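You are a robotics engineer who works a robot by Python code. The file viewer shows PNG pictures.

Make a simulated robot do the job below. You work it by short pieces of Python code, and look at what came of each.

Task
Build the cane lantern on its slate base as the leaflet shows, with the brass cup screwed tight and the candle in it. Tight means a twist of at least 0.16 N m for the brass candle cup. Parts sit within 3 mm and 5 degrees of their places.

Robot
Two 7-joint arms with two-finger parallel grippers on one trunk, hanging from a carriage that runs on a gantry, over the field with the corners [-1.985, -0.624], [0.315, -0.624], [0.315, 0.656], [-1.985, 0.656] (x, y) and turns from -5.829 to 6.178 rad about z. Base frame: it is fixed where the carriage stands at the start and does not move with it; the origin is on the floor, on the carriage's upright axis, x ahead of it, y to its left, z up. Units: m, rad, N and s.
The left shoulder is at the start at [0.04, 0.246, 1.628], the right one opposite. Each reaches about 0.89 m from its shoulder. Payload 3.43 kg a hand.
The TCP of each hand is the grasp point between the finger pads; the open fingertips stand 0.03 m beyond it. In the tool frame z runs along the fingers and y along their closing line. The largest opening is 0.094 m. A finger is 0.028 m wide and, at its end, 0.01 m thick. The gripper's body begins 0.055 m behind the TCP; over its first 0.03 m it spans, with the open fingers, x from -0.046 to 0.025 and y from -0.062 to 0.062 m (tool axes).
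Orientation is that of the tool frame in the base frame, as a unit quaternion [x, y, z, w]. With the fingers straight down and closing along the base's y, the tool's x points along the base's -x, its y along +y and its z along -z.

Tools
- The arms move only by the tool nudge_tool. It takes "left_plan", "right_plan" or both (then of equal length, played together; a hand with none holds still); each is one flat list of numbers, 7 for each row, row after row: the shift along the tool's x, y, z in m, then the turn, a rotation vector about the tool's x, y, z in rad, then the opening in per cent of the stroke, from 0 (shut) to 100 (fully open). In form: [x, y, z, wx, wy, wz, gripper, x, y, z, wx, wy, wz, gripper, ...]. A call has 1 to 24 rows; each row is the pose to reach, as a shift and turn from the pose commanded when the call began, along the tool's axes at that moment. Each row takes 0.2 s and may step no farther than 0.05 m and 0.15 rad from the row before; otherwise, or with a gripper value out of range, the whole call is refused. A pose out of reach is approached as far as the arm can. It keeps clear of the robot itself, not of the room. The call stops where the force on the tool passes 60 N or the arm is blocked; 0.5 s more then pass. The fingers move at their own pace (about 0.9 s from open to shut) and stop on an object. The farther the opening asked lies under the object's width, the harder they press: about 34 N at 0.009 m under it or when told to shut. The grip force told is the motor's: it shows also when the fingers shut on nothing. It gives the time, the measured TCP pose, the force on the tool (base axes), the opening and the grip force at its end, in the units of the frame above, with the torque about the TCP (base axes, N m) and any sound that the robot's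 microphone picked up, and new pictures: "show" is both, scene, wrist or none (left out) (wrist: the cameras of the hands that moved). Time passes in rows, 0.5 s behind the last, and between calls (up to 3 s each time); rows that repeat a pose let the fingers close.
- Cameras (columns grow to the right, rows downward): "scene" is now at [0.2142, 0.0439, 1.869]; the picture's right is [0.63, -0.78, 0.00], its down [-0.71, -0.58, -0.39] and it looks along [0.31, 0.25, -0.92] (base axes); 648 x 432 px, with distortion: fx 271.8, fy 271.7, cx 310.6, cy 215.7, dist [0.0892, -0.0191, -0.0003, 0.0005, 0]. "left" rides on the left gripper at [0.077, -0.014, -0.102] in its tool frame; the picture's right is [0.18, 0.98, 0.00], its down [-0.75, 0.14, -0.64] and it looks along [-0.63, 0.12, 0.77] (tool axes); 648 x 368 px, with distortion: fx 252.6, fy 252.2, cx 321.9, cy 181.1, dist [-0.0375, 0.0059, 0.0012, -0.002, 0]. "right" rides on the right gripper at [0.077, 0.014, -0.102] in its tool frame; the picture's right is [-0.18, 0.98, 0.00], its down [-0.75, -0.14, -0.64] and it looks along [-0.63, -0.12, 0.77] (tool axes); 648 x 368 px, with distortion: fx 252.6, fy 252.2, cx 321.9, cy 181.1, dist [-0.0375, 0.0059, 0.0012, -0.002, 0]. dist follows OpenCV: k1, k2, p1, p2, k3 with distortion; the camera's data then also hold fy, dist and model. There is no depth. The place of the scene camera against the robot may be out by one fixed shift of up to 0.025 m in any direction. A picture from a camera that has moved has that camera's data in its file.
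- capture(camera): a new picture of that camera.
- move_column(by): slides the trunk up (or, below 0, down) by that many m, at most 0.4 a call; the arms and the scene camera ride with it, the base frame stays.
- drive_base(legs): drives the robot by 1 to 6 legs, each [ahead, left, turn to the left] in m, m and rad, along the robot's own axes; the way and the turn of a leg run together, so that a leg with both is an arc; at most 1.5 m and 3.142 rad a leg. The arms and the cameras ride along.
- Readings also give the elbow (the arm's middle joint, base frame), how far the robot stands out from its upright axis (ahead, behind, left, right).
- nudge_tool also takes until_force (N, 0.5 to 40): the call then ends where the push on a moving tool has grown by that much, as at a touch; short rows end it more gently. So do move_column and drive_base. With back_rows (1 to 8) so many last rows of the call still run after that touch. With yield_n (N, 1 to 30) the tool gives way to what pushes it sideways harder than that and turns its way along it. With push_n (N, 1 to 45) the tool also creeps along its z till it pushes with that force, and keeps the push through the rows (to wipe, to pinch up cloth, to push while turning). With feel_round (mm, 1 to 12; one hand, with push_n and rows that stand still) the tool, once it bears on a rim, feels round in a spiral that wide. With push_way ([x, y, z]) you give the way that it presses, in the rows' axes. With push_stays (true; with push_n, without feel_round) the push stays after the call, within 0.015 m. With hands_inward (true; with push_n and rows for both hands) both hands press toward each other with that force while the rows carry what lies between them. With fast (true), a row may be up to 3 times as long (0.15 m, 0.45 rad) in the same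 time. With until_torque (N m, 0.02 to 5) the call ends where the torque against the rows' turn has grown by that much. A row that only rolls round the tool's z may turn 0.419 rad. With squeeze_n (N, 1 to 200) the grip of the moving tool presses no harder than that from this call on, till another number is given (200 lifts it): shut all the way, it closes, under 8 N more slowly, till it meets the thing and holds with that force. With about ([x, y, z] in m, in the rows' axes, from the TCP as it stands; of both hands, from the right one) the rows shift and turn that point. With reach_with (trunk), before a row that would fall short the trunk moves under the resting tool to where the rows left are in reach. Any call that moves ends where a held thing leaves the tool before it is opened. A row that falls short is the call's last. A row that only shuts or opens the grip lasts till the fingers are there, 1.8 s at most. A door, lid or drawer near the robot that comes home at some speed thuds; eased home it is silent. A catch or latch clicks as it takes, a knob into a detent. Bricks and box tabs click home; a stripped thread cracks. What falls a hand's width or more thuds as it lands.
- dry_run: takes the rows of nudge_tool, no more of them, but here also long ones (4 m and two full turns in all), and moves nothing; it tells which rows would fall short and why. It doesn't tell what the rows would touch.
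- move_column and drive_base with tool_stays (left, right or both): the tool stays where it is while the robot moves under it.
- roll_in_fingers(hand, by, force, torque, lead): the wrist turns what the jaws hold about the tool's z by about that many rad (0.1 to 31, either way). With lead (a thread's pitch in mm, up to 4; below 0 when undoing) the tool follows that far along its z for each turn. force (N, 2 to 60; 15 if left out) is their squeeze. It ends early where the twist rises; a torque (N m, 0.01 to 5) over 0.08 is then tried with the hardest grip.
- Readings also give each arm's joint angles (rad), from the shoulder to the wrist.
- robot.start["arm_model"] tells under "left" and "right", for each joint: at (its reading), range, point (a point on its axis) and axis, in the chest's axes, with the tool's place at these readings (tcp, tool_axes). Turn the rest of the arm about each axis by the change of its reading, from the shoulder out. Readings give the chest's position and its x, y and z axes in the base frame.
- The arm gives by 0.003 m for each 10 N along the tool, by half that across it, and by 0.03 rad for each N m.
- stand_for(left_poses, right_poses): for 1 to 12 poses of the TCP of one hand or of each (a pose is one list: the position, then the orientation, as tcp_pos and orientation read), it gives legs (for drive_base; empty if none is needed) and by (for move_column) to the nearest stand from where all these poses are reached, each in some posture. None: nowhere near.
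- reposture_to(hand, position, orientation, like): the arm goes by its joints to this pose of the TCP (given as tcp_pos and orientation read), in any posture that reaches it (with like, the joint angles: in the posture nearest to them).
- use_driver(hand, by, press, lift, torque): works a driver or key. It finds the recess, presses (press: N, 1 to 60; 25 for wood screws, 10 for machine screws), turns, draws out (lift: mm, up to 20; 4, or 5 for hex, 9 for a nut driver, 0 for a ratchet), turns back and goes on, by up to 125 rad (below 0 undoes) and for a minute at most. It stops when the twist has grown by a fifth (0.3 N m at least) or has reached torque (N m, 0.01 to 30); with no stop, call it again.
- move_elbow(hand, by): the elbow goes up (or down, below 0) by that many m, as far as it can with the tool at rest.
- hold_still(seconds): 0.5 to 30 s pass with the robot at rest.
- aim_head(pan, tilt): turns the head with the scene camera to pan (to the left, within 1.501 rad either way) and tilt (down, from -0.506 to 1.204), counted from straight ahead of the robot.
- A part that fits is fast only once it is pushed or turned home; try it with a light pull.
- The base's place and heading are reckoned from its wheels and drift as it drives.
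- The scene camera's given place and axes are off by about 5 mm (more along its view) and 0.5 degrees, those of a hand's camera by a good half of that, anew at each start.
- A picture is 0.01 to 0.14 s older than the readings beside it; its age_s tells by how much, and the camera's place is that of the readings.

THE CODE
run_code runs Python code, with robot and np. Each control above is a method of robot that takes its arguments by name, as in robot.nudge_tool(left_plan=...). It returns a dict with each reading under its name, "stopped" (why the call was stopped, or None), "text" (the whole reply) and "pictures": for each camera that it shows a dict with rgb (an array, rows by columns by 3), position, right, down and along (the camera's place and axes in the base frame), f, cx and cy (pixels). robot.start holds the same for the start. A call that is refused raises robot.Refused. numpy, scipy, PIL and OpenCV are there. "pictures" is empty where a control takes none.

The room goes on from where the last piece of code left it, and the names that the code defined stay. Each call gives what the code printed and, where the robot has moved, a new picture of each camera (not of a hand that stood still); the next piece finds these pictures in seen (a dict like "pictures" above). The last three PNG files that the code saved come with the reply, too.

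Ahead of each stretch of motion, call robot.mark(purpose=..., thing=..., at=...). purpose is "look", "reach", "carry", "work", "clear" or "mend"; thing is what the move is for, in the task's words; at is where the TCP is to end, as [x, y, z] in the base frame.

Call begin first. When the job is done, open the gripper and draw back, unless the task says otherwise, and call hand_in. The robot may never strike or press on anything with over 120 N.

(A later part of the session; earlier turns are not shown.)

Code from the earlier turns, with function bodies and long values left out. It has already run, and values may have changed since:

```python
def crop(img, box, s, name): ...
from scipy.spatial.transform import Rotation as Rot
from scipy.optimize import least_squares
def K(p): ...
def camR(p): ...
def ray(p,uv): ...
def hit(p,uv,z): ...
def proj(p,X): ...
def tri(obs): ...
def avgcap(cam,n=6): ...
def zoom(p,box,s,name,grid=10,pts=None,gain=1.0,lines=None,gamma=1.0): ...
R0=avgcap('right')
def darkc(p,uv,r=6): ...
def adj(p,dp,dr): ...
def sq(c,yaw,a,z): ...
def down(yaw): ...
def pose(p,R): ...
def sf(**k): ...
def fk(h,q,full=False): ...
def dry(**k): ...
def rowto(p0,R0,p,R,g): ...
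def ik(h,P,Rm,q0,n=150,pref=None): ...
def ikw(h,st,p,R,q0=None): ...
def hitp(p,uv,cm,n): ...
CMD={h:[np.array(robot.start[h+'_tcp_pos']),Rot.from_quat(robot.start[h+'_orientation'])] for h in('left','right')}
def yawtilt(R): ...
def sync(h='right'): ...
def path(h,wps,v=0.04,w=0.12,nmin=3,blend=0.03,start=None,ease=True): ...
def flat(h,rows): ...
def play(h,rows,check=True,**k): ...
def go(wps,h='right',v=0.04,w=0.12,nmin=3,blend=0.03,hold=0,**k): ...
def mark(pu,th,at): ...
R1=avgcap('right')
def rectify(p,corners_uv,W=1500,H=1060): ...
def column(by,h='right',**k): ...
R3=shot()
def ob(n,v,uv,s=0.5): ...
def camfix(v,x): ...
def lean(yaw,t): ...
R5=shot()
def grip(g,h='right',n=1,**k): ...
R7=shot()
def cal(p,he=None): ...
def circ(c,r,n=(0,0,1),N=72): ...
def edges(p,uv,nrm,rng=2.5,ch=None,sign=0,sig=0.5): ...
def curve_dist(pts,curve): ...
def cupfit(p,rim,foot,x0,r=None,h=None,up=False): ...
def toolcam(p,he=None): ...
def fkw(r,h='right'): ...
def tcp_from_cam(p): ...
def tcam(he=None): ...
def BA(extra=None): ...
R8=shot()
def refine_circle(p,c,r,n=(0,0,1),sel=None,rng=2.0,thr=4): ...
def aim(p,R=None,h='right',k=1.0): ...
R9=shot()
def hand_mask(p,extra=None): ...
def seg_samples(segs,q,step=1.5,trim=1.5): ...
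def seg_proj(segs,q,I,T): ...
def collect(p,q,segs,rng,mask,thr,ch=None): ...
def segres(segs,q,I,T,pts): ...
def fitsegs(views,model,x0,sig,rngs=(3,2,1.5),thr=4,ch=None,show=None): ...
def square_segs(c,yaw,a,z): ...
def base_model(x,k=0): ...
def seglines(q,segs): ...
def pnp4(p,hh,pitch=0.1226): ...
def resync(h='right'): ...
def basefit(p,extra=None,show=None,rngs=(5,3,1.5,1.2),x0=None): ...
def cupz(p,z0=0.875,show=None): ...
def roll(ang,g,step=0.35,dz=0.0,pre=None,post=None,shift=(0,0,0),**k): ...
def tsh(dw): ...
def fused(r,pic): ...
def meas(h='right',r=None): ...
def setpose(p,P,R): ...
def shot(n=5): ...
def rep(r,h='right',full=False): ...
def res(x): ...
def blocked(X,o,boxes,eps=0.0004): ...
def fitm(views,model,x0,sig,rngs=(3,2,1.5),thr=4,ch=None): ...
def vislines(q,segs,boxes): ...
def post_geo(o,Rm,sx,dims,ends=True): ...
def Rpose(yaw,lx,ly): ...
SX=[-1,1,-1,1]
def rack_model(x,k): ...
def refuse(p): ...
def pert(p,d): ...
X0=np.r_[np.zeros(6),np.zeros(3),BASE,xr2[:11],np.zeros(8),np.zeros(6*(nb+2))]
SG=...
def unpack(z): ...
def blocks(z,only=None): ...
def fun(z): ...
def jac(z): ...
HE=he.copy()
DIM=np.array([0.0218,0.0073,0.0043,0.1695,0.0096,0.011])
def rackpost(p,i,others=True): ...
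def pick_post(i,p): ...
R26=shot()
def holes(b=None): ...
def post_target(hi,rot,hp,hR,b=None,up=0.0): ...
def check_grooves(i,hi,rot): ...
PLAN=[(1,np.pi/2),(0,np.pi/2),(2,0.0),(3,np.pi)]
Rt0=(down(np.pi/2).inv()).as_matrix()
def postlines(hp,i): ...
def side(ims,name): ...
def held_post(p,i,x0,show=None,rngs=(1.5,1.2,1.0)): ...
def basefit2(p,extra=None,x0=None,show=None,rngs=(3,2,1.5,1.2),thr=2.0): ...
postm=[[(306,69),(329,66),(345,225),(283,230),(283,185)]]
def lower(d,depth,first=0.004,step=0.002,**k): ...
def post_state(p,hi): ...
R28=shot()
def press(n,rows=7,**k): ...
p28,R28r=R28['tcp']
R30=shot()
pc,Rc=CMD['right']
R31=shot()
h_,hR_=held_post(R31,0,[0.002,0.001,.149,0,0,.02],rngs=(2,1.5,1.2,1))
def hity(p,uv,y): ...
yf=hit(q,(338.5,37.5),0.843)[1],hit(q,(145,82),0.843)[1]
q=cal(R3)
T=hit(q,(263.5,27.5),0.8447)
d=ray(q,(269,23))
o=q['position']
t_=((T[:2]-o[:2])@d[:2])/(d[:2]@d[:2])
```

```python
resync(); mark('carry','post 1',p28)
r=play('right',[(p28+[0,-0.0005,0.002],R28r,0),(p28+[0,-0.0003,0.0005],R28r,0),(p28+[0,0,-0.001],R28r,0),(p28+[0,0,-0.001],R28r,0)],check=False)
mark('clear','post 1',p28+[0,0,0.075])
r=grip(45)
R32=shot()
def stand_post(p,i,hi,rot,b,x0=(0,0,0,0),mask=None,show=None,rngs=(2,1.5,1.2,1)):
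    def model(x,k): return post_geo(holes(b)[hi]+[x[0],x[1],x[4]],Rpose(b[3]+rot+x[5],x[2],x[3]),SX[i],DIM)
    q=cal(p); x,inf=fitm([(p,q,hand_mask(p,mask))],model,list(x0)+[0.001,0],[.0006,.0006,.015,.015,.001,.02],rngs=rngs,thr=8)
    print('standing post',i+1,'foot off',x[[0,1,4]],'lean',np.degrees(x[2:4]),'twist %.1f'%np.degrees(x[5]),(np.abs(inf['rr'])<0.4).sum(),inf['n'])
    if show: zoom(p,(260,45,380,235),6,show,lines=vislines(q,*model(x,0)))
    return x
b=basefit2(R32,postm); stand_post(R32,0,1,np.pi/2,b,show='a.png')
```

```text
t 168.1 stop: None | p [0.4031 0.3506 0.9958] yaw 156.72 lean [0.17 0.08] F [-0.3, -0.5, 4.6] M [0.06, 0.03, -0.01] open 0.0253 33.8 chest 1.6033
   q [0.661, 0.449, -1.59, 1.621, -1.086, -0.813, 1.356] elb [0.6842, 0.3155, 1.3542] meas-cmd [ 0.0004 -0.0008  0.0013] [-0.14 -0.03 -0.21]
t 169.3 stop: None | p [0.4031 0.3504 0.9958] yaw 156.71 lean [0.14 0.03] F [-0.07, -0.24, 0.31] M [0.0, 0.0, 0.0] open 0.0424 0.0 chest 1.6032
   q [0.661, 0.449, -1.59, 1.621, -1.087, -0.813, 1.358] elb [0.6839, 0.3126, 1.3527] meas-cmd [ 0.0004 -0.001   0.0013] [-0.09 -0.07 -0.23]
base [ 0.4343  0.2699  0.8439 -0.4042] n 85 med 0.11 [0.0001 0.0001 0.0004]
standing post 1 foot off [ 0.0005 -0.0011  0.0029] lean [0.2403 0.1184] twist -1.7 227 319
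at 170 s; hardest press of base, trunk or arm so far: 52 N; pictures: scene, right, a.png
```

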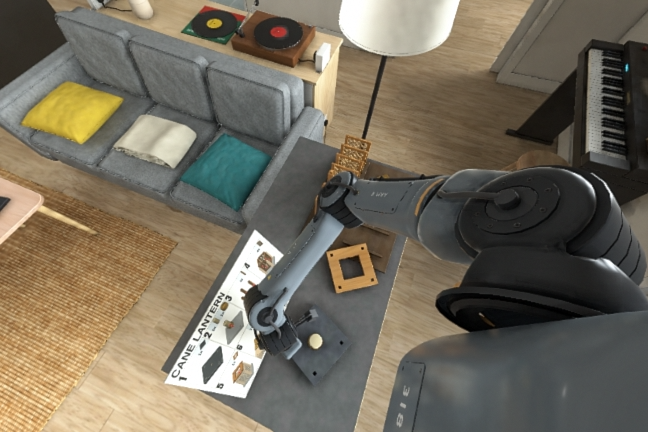

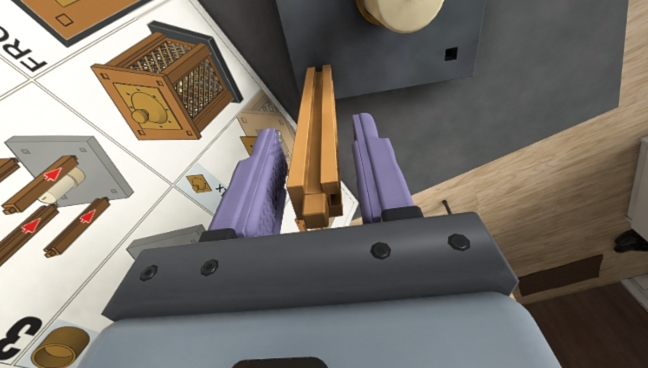

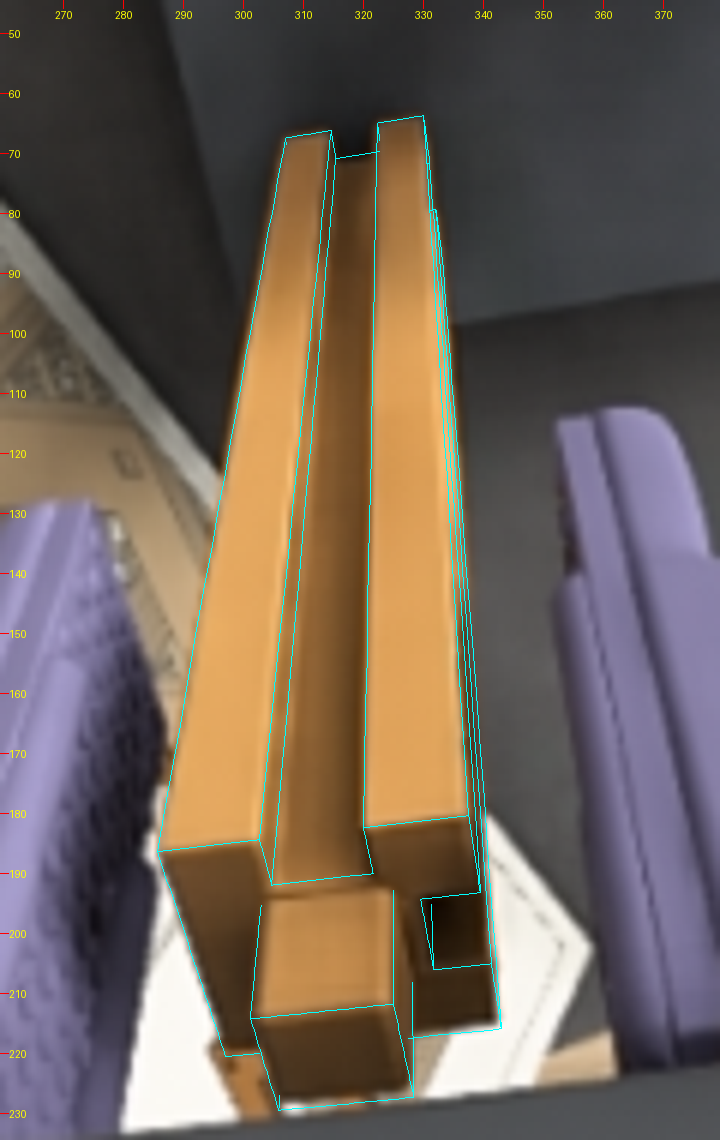

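```python
X0[11]=0.8462; SG[11]=0.0003; z0=np.zeros(len(X0)); z0[:6]=HE/SG[:6]
s=least_squares(fun,z0,jac,loss='soft_l1',max_nfev=15); he,fg,b,rk,dv=unpack(s.x)
print('HE old',HE,'\nnew',he,'\nfing',fg,'\nbase',b,'\nrack',rk[:11],np.degrees(rk[14:22]),s.cost)
HE=he.copy(); BASE=b.copy(); RACK=rk.copy(); DIM[3]=rk[8]
def to_rack(i,via=None):
    pc,Rc=CMD['right']; tgt=np.array([RACK[0]+i*0.0598,RACK[1]-0.002,1.078]); Rg=down(np.pi/2+RACK[4])
    mark('reach','post %d'%(i+1),tgt-[0,0,0.086])
    pe,Re=aim(tgt,Rg)
    return go([(pc+[0,0,0.09],Rc,42),(pe+[-0.06,-0.02,0.01],Re,38),(pe,Re,38)],v=0.04,blend=0.02,w=0.13)
r=to_rack(1)
R33=shot()
```

```text
HE old [ 0.0039 -0.0021  0.001  -0.0021 -0.0034 -0.003 ] 
new [ 0.004  -0.0013  0.0002 -0.0022 -0.0037 -0.0027] 
fing [-0.0001 -0.0012  0.001 ] 
base [ 0.4339  0.2712  0.8461 -0.4049  0.1232  0.0107  0.1711] 
rack [ 0.7938  0.4331  0.8438  0.0598 -0.008   0.0217  0.0073  0.0042  0.1694  0.0096  0.0113] [-0.0092 -0.0453  0.026   0.033   0.0524 -0.0567 -0.0342 -0.0089] 290.55767326221223
t 173.4 stop: None | p [0.8538 0.4324 1.0785] yaw 89.76 lean [-0.24  0.46] F [-0.5, 0.0, 0.4] M [-0.01, 0.02, -0.01] open 0.0363 0.0 chest 1.6052
   q [0.871, 1.274, -1.543, 1.452, -0.915, -0.12, 1.695] elb [0.8771, 0.2132, 1.5211] meas-cmd [0.0006 0.0003 0.0018] [-0.55 -0.18 -0.01]
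at 173 s; hardest press of base, trunk or arm so far: 52 N; pictures: scene, right
```

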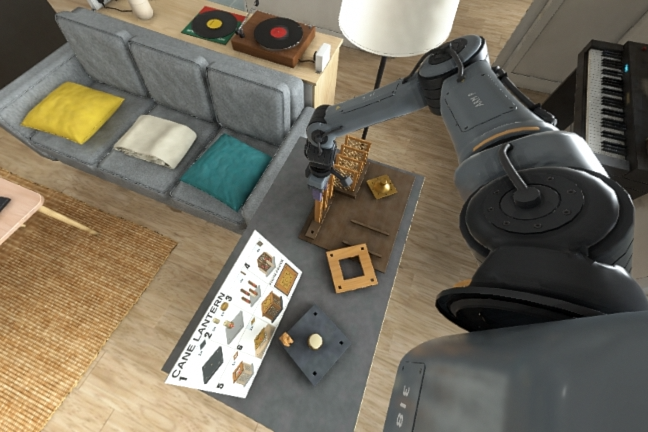

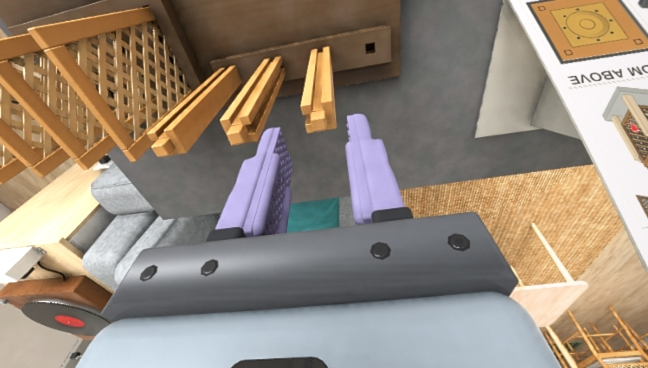

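```python
def pick_post(i,p):
    x=rackpost(p,i); pg=np.r_[x[:2],x[2]+DIM[3]-0.0205]; Rg=down(np.pi/2+x[3])
    pc,Rc=aim(pg,Rg); mark('reach','post %d'%(i+1),pg)
    rows=path('right',[(pc+[0,0,0.066],Rc,38),(pc,Rc,38)],v=0.022,blend=0.008)+[(pc,Rc,38),(pc,Rc,0)]
    r=play('right',rows,squeeze_n=32); return r
def held_multi(p,i):
    best=None
    for dx in (-0.0015,0,0.0015):
        for dy in (-0.001,0,0.001):
            def model(x,k): return post_geo(x[:3],Rt0@Rpose(0.0,x[4],x[5]),SX[i],DIM)
            x,inf=fitm([(p,tcam(),hand_mask(p))],model,[dx,dy,0.1495,0,dy/0.15,0.003+dx/0.15],[.002,.002,.002,1e-4,.01,.01],rngs=(1.5,1.2,1),thr=8); x[3]=0
            sc=(np.abs(inf['rr'])<0.4).sum()
            if best is None or sc>best[0]: best=(sc,x,inf['n'])
    x=best[1]; print('held',x[:3],np.degrees(x[3:]),best[0],best[2]); return x,Rot.from_matrix(Rt0@Rpose(*x[3:]))
r=pick_post(1,R33)
R34=shot(); hp,hR=held_multi(R34,1)
zoom(R34,(260,45,380,235),6,'a.png',lines=postlines(hp,1))
```

```text
post 2 [ 0.8543  0.4336  0.8441 -0.0077] 947 med 0.25
t 175.6 stop: None | p [0.8542 0.4331 0.9921] yaw 89.30 lean [ 0.06 -0.05] F [-0.02, -0.5, 0.03] M [0.01, -0.02, 0.02] open 0.0253 33.9 chest 1.6052
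   q [0.744, 1.087, -1.566, 1.171, -0.749, -0.063, 1.623] elb [0.8457, 0.2378, 1.4687] meas-cmd [ 0.0005 -0.0002  0.0009] [-0.51 -0.12 -0.27]
held [-0.0009  0.0005  0.1489] [0.     0.2007 0.0973] 216 255
at 176 s; hardest press of base, trunk or arm so far: 52 N; pictures: scene, right, a.png
```

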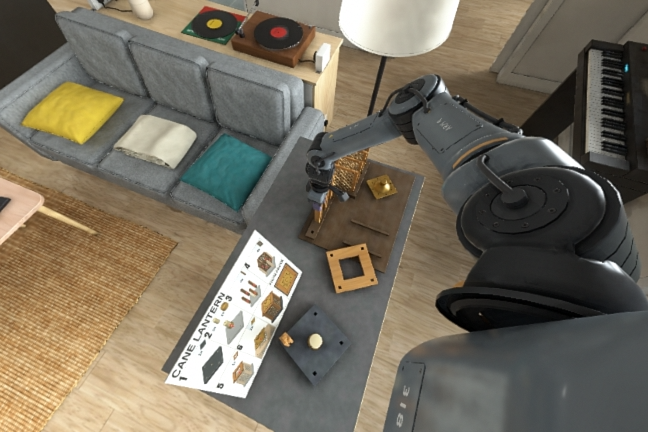

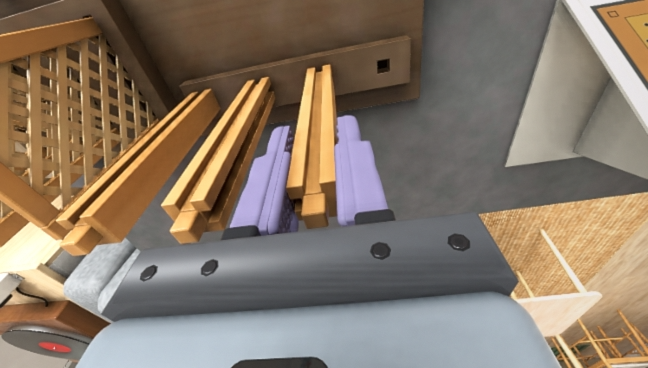

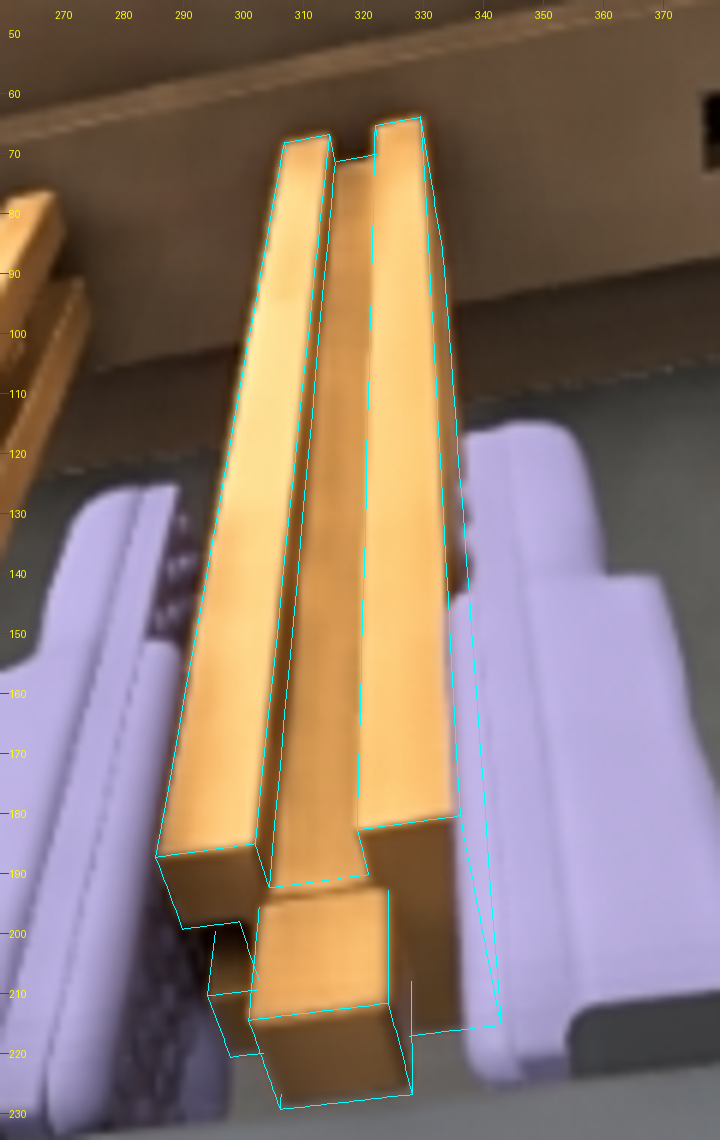

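```python
def carry_post(i,vias,up=0.028):
    hi,rot=PLAN[i]; pt,Rt=post_target(hi,rot,hp,hR,up=up); pc,Rc=CMD['right']; pe,Re=aim(pt,Rt)
    mark('carry','post %d'%(i+1),pt-[0,0,up])
    pts=[pc+[0,0,0.06]]+[np.array(v,float) for v in vias]+[pe]; L=np.r_[0,np.cumsum(np.linalg.norm(np.diff(pts,axis=0),axis=1))]
    rv=(Re*Rc.inv()).as_rotvec()
    wps=[(p,Rot.from_rotvec(rv*l/L[-1])*Rc,0) for p,l in zip(pts,L)]
    return go(wps,v=0.04,blend=0.015,w=0.135)
r=carry_post(1,[[0.78,0.37,1.06],[0.50,0.205,1.045],[0.40,0.198,1.04]])
R35=shot(); hp,hR=held_multi(R35,1); b=basefit2(R35,postm,show='a.png'); P,R=R35['tcp']; d=holes(b)[0]-(P+R.apply(hp[:3])); print(d,np.degrees((R*hR).as_euler('zyx')))
zoom(R35,(270,40,370,130),10,'b.png',gamma=.6,lines=postlines(hp,1)+seglines(cal(R35),base_model(b)))
```

```text
t 179.8 stop: None | p [0.3528 0.2393 1.0222] yaw 157.03 lean [0.28 0.13] F [-0.1, 0.4, -0.4] M [0.0, 0.02, 0.04] open 0.0253 33.9 chest 1.6033
   q [0.597, 0.326, -1.717, 1.791, -1.253, -0.995, 1.747] elb [0.6465, 0.3011, 1.3287] meas-cmd [-0.0008  0.0007  0.    ] [-0.44 -0.25 -0.04]
held [-0.0007  0.0009  0.149 ] [0.     0.3082 0.1286] 178 217
base [ 0.4343  0.2708  0.8449 -0.4038] n 80 med 0.11 [0.0001 0.0002 0.0005]
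[ 0.0023  0.     -0.0282] [67.0339  0.2778 -0.4671]
at 180 s; hardest press of base, trunk or arm so far: 52 N; pictures: scene, right, a.png, b.png
```

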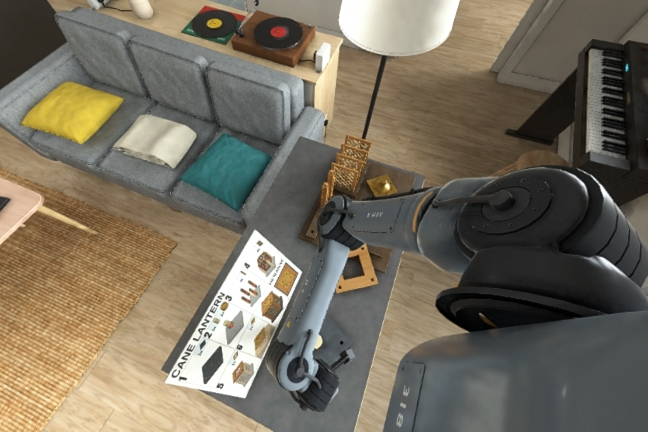

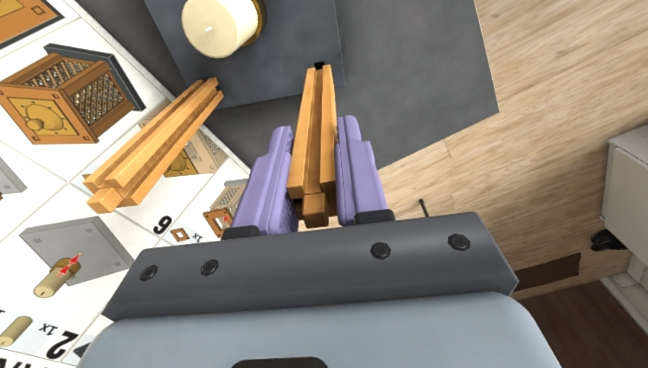

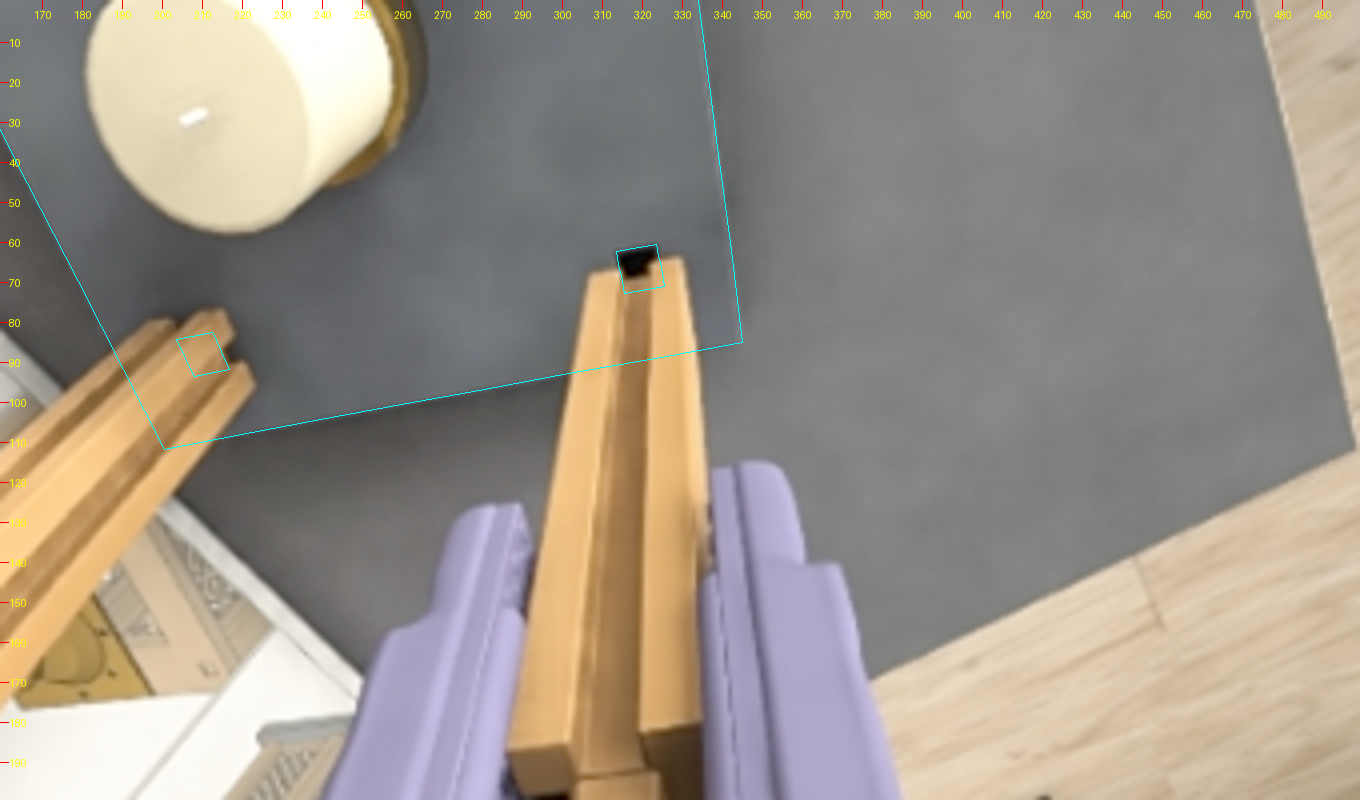

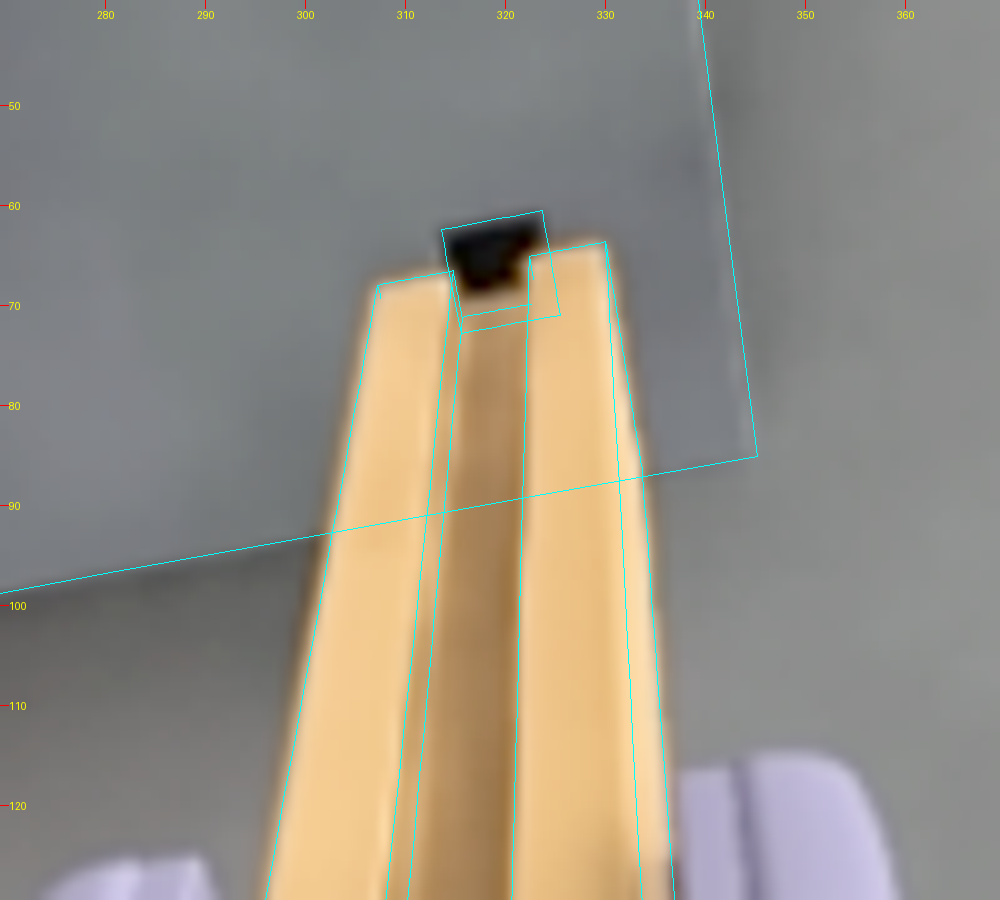

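```python
hp[1]=0.0007; d=holes(b)[0]-(P+R.apply(hp[:3])); print(d)
r=lower(d,0.032,first=0.006,until_force=8)
R36=shot(); b,e=post_state(R36,0)
```

```text
[ 0.0022 -0.0002 -0.0282]
t 183.2 stop: stopped in row 15 (right hand): the force on the tool changed by as much as was asked; the commanded pose now lies on the row's line, as far along as the tool got | p [0.3553 0.2391 0.9958] yaw 156.98 lean [0.32 0.07] F [0.0, 0.5, 0.6] M [-0.02, 0.01, -0.01] open 0.0253 33.9 chest 1.6037
   q [0.599, 0.335, -1.773, 1.726, -1.091, -0.976, 1.62] elb [0.6462, 0.2988, 1.3303] meas-cmd [-0.0005  0.0007  0.0057] [-0.37 -0.2  -0.09]
base [ 0.4341  0.2711  0.8446 -0.4056] n 75 med 0.12 [0.0001 0.0002 0.0004]
hole-foot [-0.0004  0.0003 -0.0022]
at 183 s; hardest press of base, trunk or arm so far: 52 N; pictures: scene, right
```

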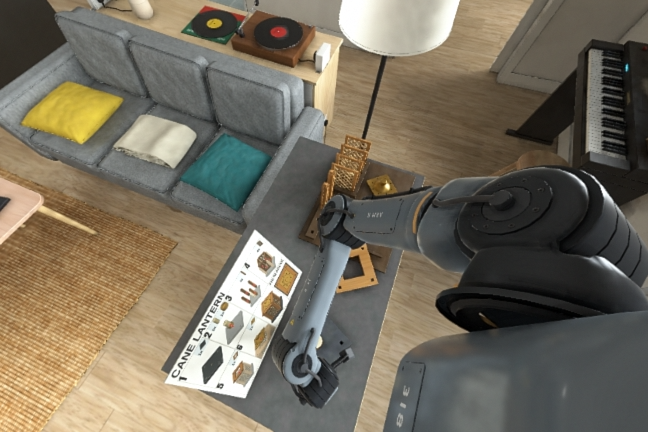

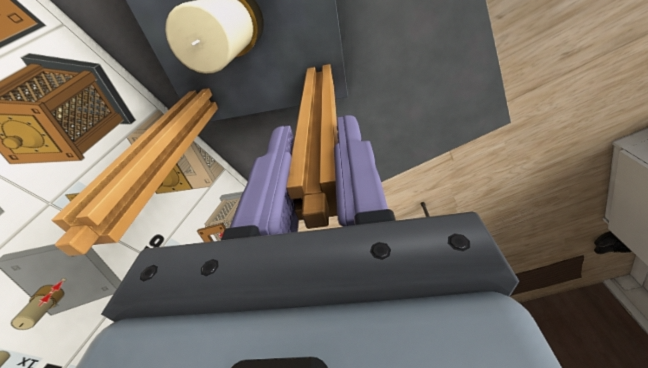

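```python
mark('clear','post 2',meas()[0]+[0,0,0.09])
r=grip(42)
r=to_rack(2)
R37=shot()
r=pick_post(2,R37)
R38=shot(); hp,hR=held_multi(R38,2)
zoom(R38,(260,45,380,235),6,'a.png',lines=postlines(hp,2))
```

```text
t 184.0 stop: None | p [0.3563 0.239  0.9966] yaw 156.93 lean [0.33 0.07] F [0.28, 0.12, -0.16] M [0.02, -0.02, -0.03] open 0.0394 0.0 chest 1.6038
   q [0.599, 0.335, -1.775, 1.728, -1.089, -0.977, 1.62] elb [0.6462, 0.2988, 1.3303] meas-cmd [ 0.001  -0.      0.0008] [-0.01  0.01 -0.04]
t 188.2 stop: None | p [0.9132 0.4311 1.0801] yaw 89.53 lean [ 0.07 -0.13] F [1.2, 0.3, -0.5] M [-0.02, 0.01, -0.01] open 0.0362 0.0 chest 1.6039
   q [1.11, 1.278, -1.874, 1.306, -0.813, 0.054, 1.632] elb [0.8809, 0.225, 1.5412] meas-cmd [ 0.0009 -0.      0.0029] [ 0.14  0.08 -0.06]
post 3 [ 0.9137  0.4334  0.8447 -0.0059] 620 med 0.25
t 190.3 stop: None | p [0.9133 0.4323 0.9919] yaw 89.53 lean [ 0.07 -0.1 ] F [-0.06, 0.13, 0.09] M [-0.02, 0.04, 0.01] open 0.0251 34.9 chest 1.6038
   q [0.935, 1.054, -1.934, 0.998, -0.614, 0.171, 1.658] elb [0.8438, 0.2652, 1.478] meas-cmd [ 0.0005 -0.0011  0.0011] [ 0.23  0.15 -0.19]
held [-0.0002 -0.0001  0.148 ] [ 0.     -0.1271  0.0763] 232 289
at 190 s; hardest press of base, trunk or arm so far: 52 N; pictures: scene, right, a.png
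```

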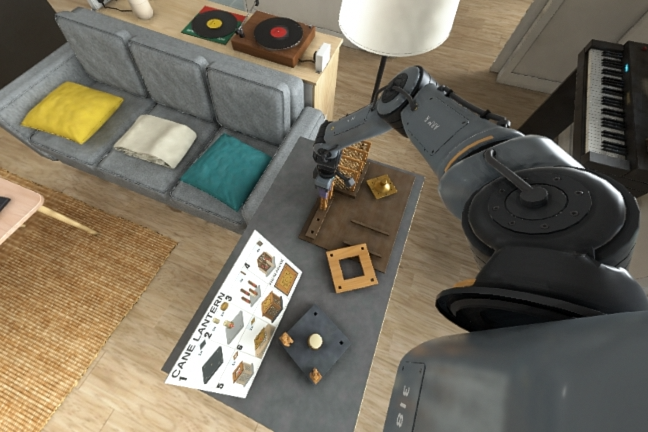

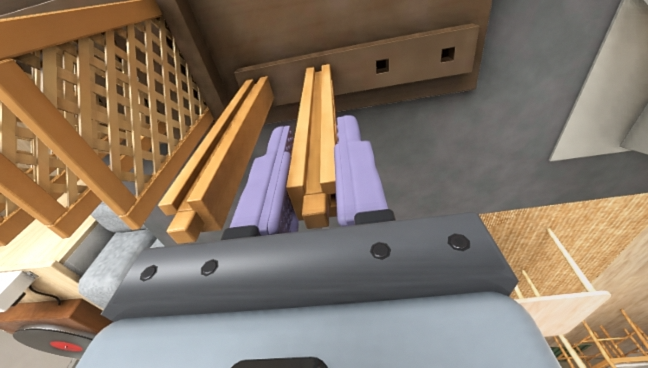

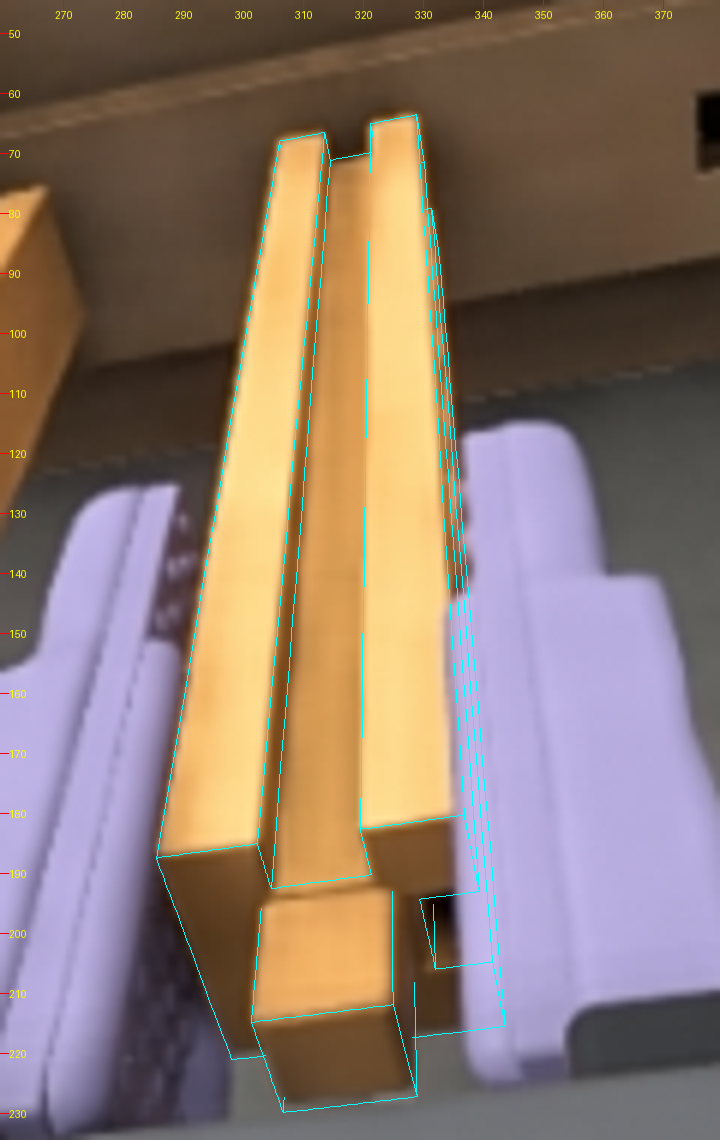

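```python
r=carry_post(2,[[0.82,0.38,1.06],[0.58,0.315,1.045]])
R39=shot(); hp2,hR2=held_multi(R39,2); hp=(hp+hp2)/2; hR=Rot.from_matrix(Rt0@Rpose(*hp[3:]))
b=basefit2(R39,postm,show='a.png'); P,R=R39['tcp']; d=holes(b)[2]-(P+R.apply(hp[:3])); print(d,np.degrees((R*hR).as_euler('zyx')))
zoom(R39,(270,40,370,130),10,'b.png',gamma=.6,lines=postlines(hp,2)+seglines(cal(R39),base_model(b)))
```

```text
t 193.8 stop: None | p [0.5143 0.3039 1.0218] yaw 67.23 lean [ 0.11 -0.17] F [-0.6, -0.8, -0.6] M [-0.01, -0.01, -0.02] open 0.0251 34.4 chest 1.6026
   q [0.841, 0.782, -1.894, 1.941, -0.871, -0.759, 2.913] elb [0.7828, 0.3055, 1.422] meas-cmd [-0.     -0.0002  0.0008] [0.32 0.07 0.24]
held [-0.0002 -0.0002  0.1486] [ 0.     -0.1249  0.1813] 215 256
base [ 0.4335  0.2709  0.8451 -0.4037] n 69 med 0.16 [0.0001 0.0001 0.0005]
[ 0.     -0.0011 -0.0283] [-22.7651   0.0398  -0.0005]
at 194 s; hardest press of base, trunk or arm so far: 52 N; pictures: scene, right, a.png, b.png
```

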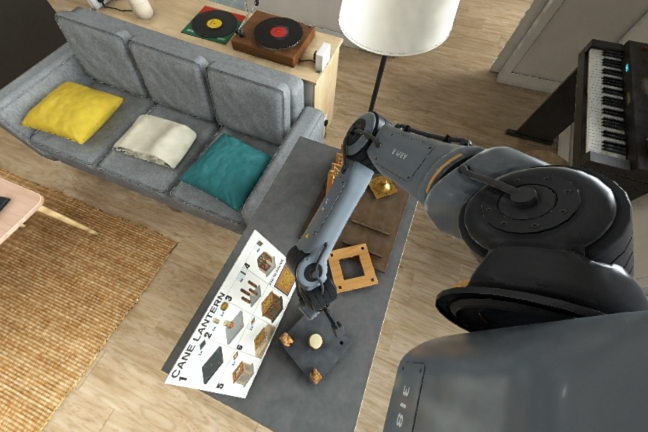

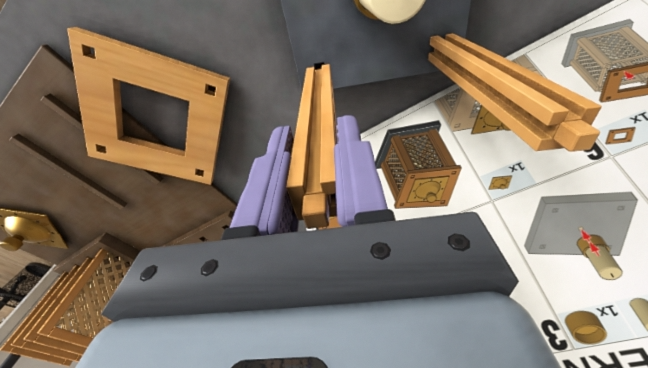

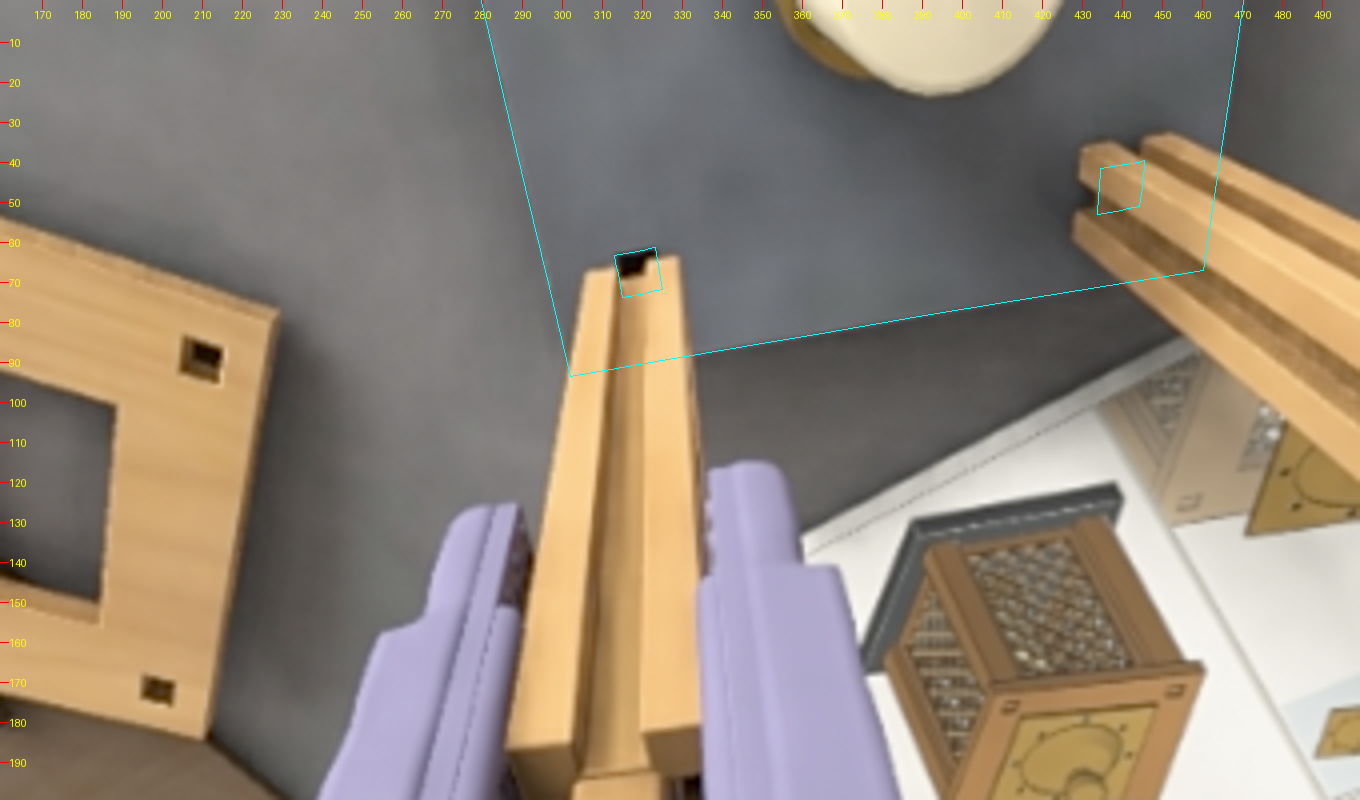

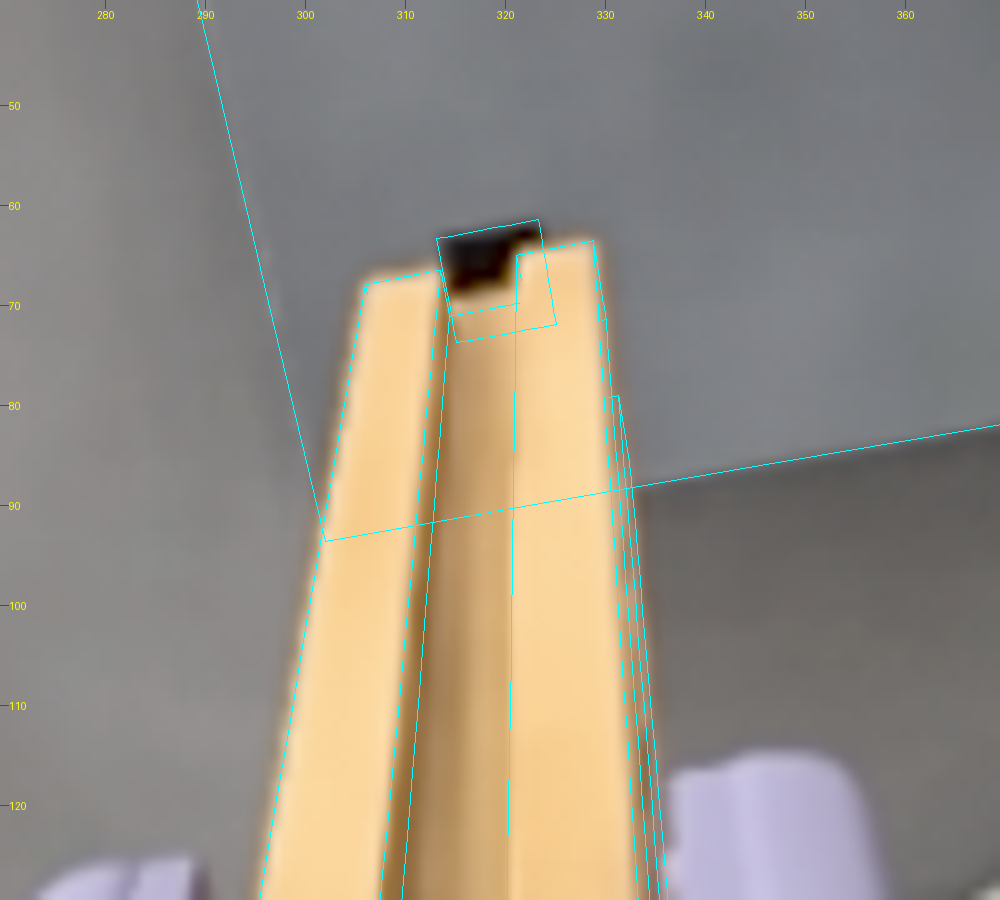

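```python
def viewdir(R): v=-R.apply([1,0,0]); return np.r_[v[:2],0]
d=holes(b)[2]-(P+R.apply(hp[:3]))-0.0004*viewdir(R)
r=lower(d,0.032,first=0.006,until_force=8)
R40=shot(); b,e=post_state(R40,2)
```

```text
t 197.2 stop: stopped in row 15 (right hand): the force on the tool changed by as much as was asked; the commanded pose now lies on the row's line, as far along as the tool got | p [0.5147 0.3025 0.9957] yaw 66.80 lean [0.05 0.08] F [-0.5, 0.3, 0.3] M [0.01, 0.03, -0.04] open 0.0252 33.8 chest 1.6025
   q [0.798, 0.757, -1.899, 1.859, -0.796, -0.747, 2.845] elb [0.7798, 0.2989, 1.412] meas-cmd [ 0.0005 -0.0001  0.0068] [ 0.08  0.02 -0.2 ]
base [ 0.4341  0.271   0.8453 -0.406 ] n 57 med 0.14 [0.0001 0.0001 0.0005]
hole-foot [ 0.0001  0.0008 -0.0022]
at 197 s; hardest press of base, trunk or arm so far: 52 N; pictures: scene, right
```

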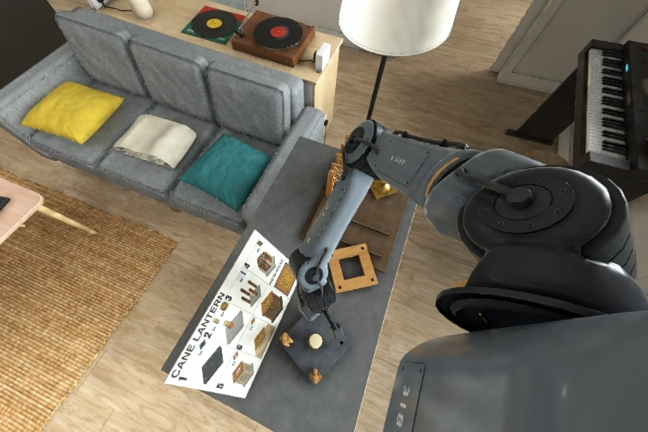

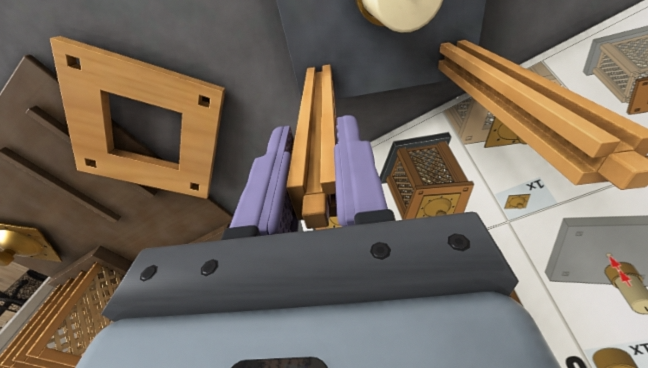

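```python
mark('clear','post 3',meas()[0]+[0,0,0.09])
r=grip(42)
r=to_rack(3)
R41=shot()
r=pick_post(3,R41)
R42=shot(); hp,hR=held_multi(R42,3)
zoom(R42,(260,45,380,235),6,'a.png',lines=postlines(hp,3))
zoom(R41,(0,0,330,260),4,'b.png')
```

```text
t 198.0 stop: None | p [0.5154 0.3021 0.9946] yaw 66.72 lean [0.08 0.04] F [-0.06, 0.21, 0.15] M [-0.01, 0.01, 0.01] open 0.0392 0.1 chest 1.6025
   q [0.796, 0.761, -1.899, 1.859, -0.791, -0.747, 2.84] elb [0.777, 0.2986, 1.4099] meas-cmd [ 0.0007 -0.0004 -0.0012] [ 0.04  0.03 -0.08]
t 202.3 stop: None | p [0.9717 0.433  1.0811] yaw 89.85 lean [-0.18 -0.05] F [-0.2, 0.1, 1.0] M [-0.01, -0.02, 0.01] open 0.0362 0.0 chest 1.6025
   q [0.846, 1.243, -1.478, 1.045, -0.939, 0.091, 1.379] elb [0.8732, 0.2186, 1.5152] meas-cmd [-0.0008  0.0015  0.0019] [ 0.08 -0.14  0.22]
post 4 [ 0.9735  0.4326  0.8439 -0.008 ] 266 med 0.21
t 204.8 stop: None | p [0.973  0.4324 0.9923] yaw 89.41 lean [-0.03  0.1 ] F [0.21, 0.21, 0.04] M [-0.04, -0.03, 0.04] open 0.0257 33.9 chest 1.6025
   q [0.745, 0.958, -1.529, 0.593, -0.81, 0.239, 1.286] elb [0.8198, 0.2658, 1.4419] meas-cmd [-0.0012  0.0013  0.0014] [-0.02 -0.17  0.09]
held [-0.0002  0.0001  0.149 ] [ 0.      0.0043 -0.0416] 236 284
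at 205 s; hardest press of base, trunk or arm so far: 52 N; pictures: scene, right, a.png, b.png
```

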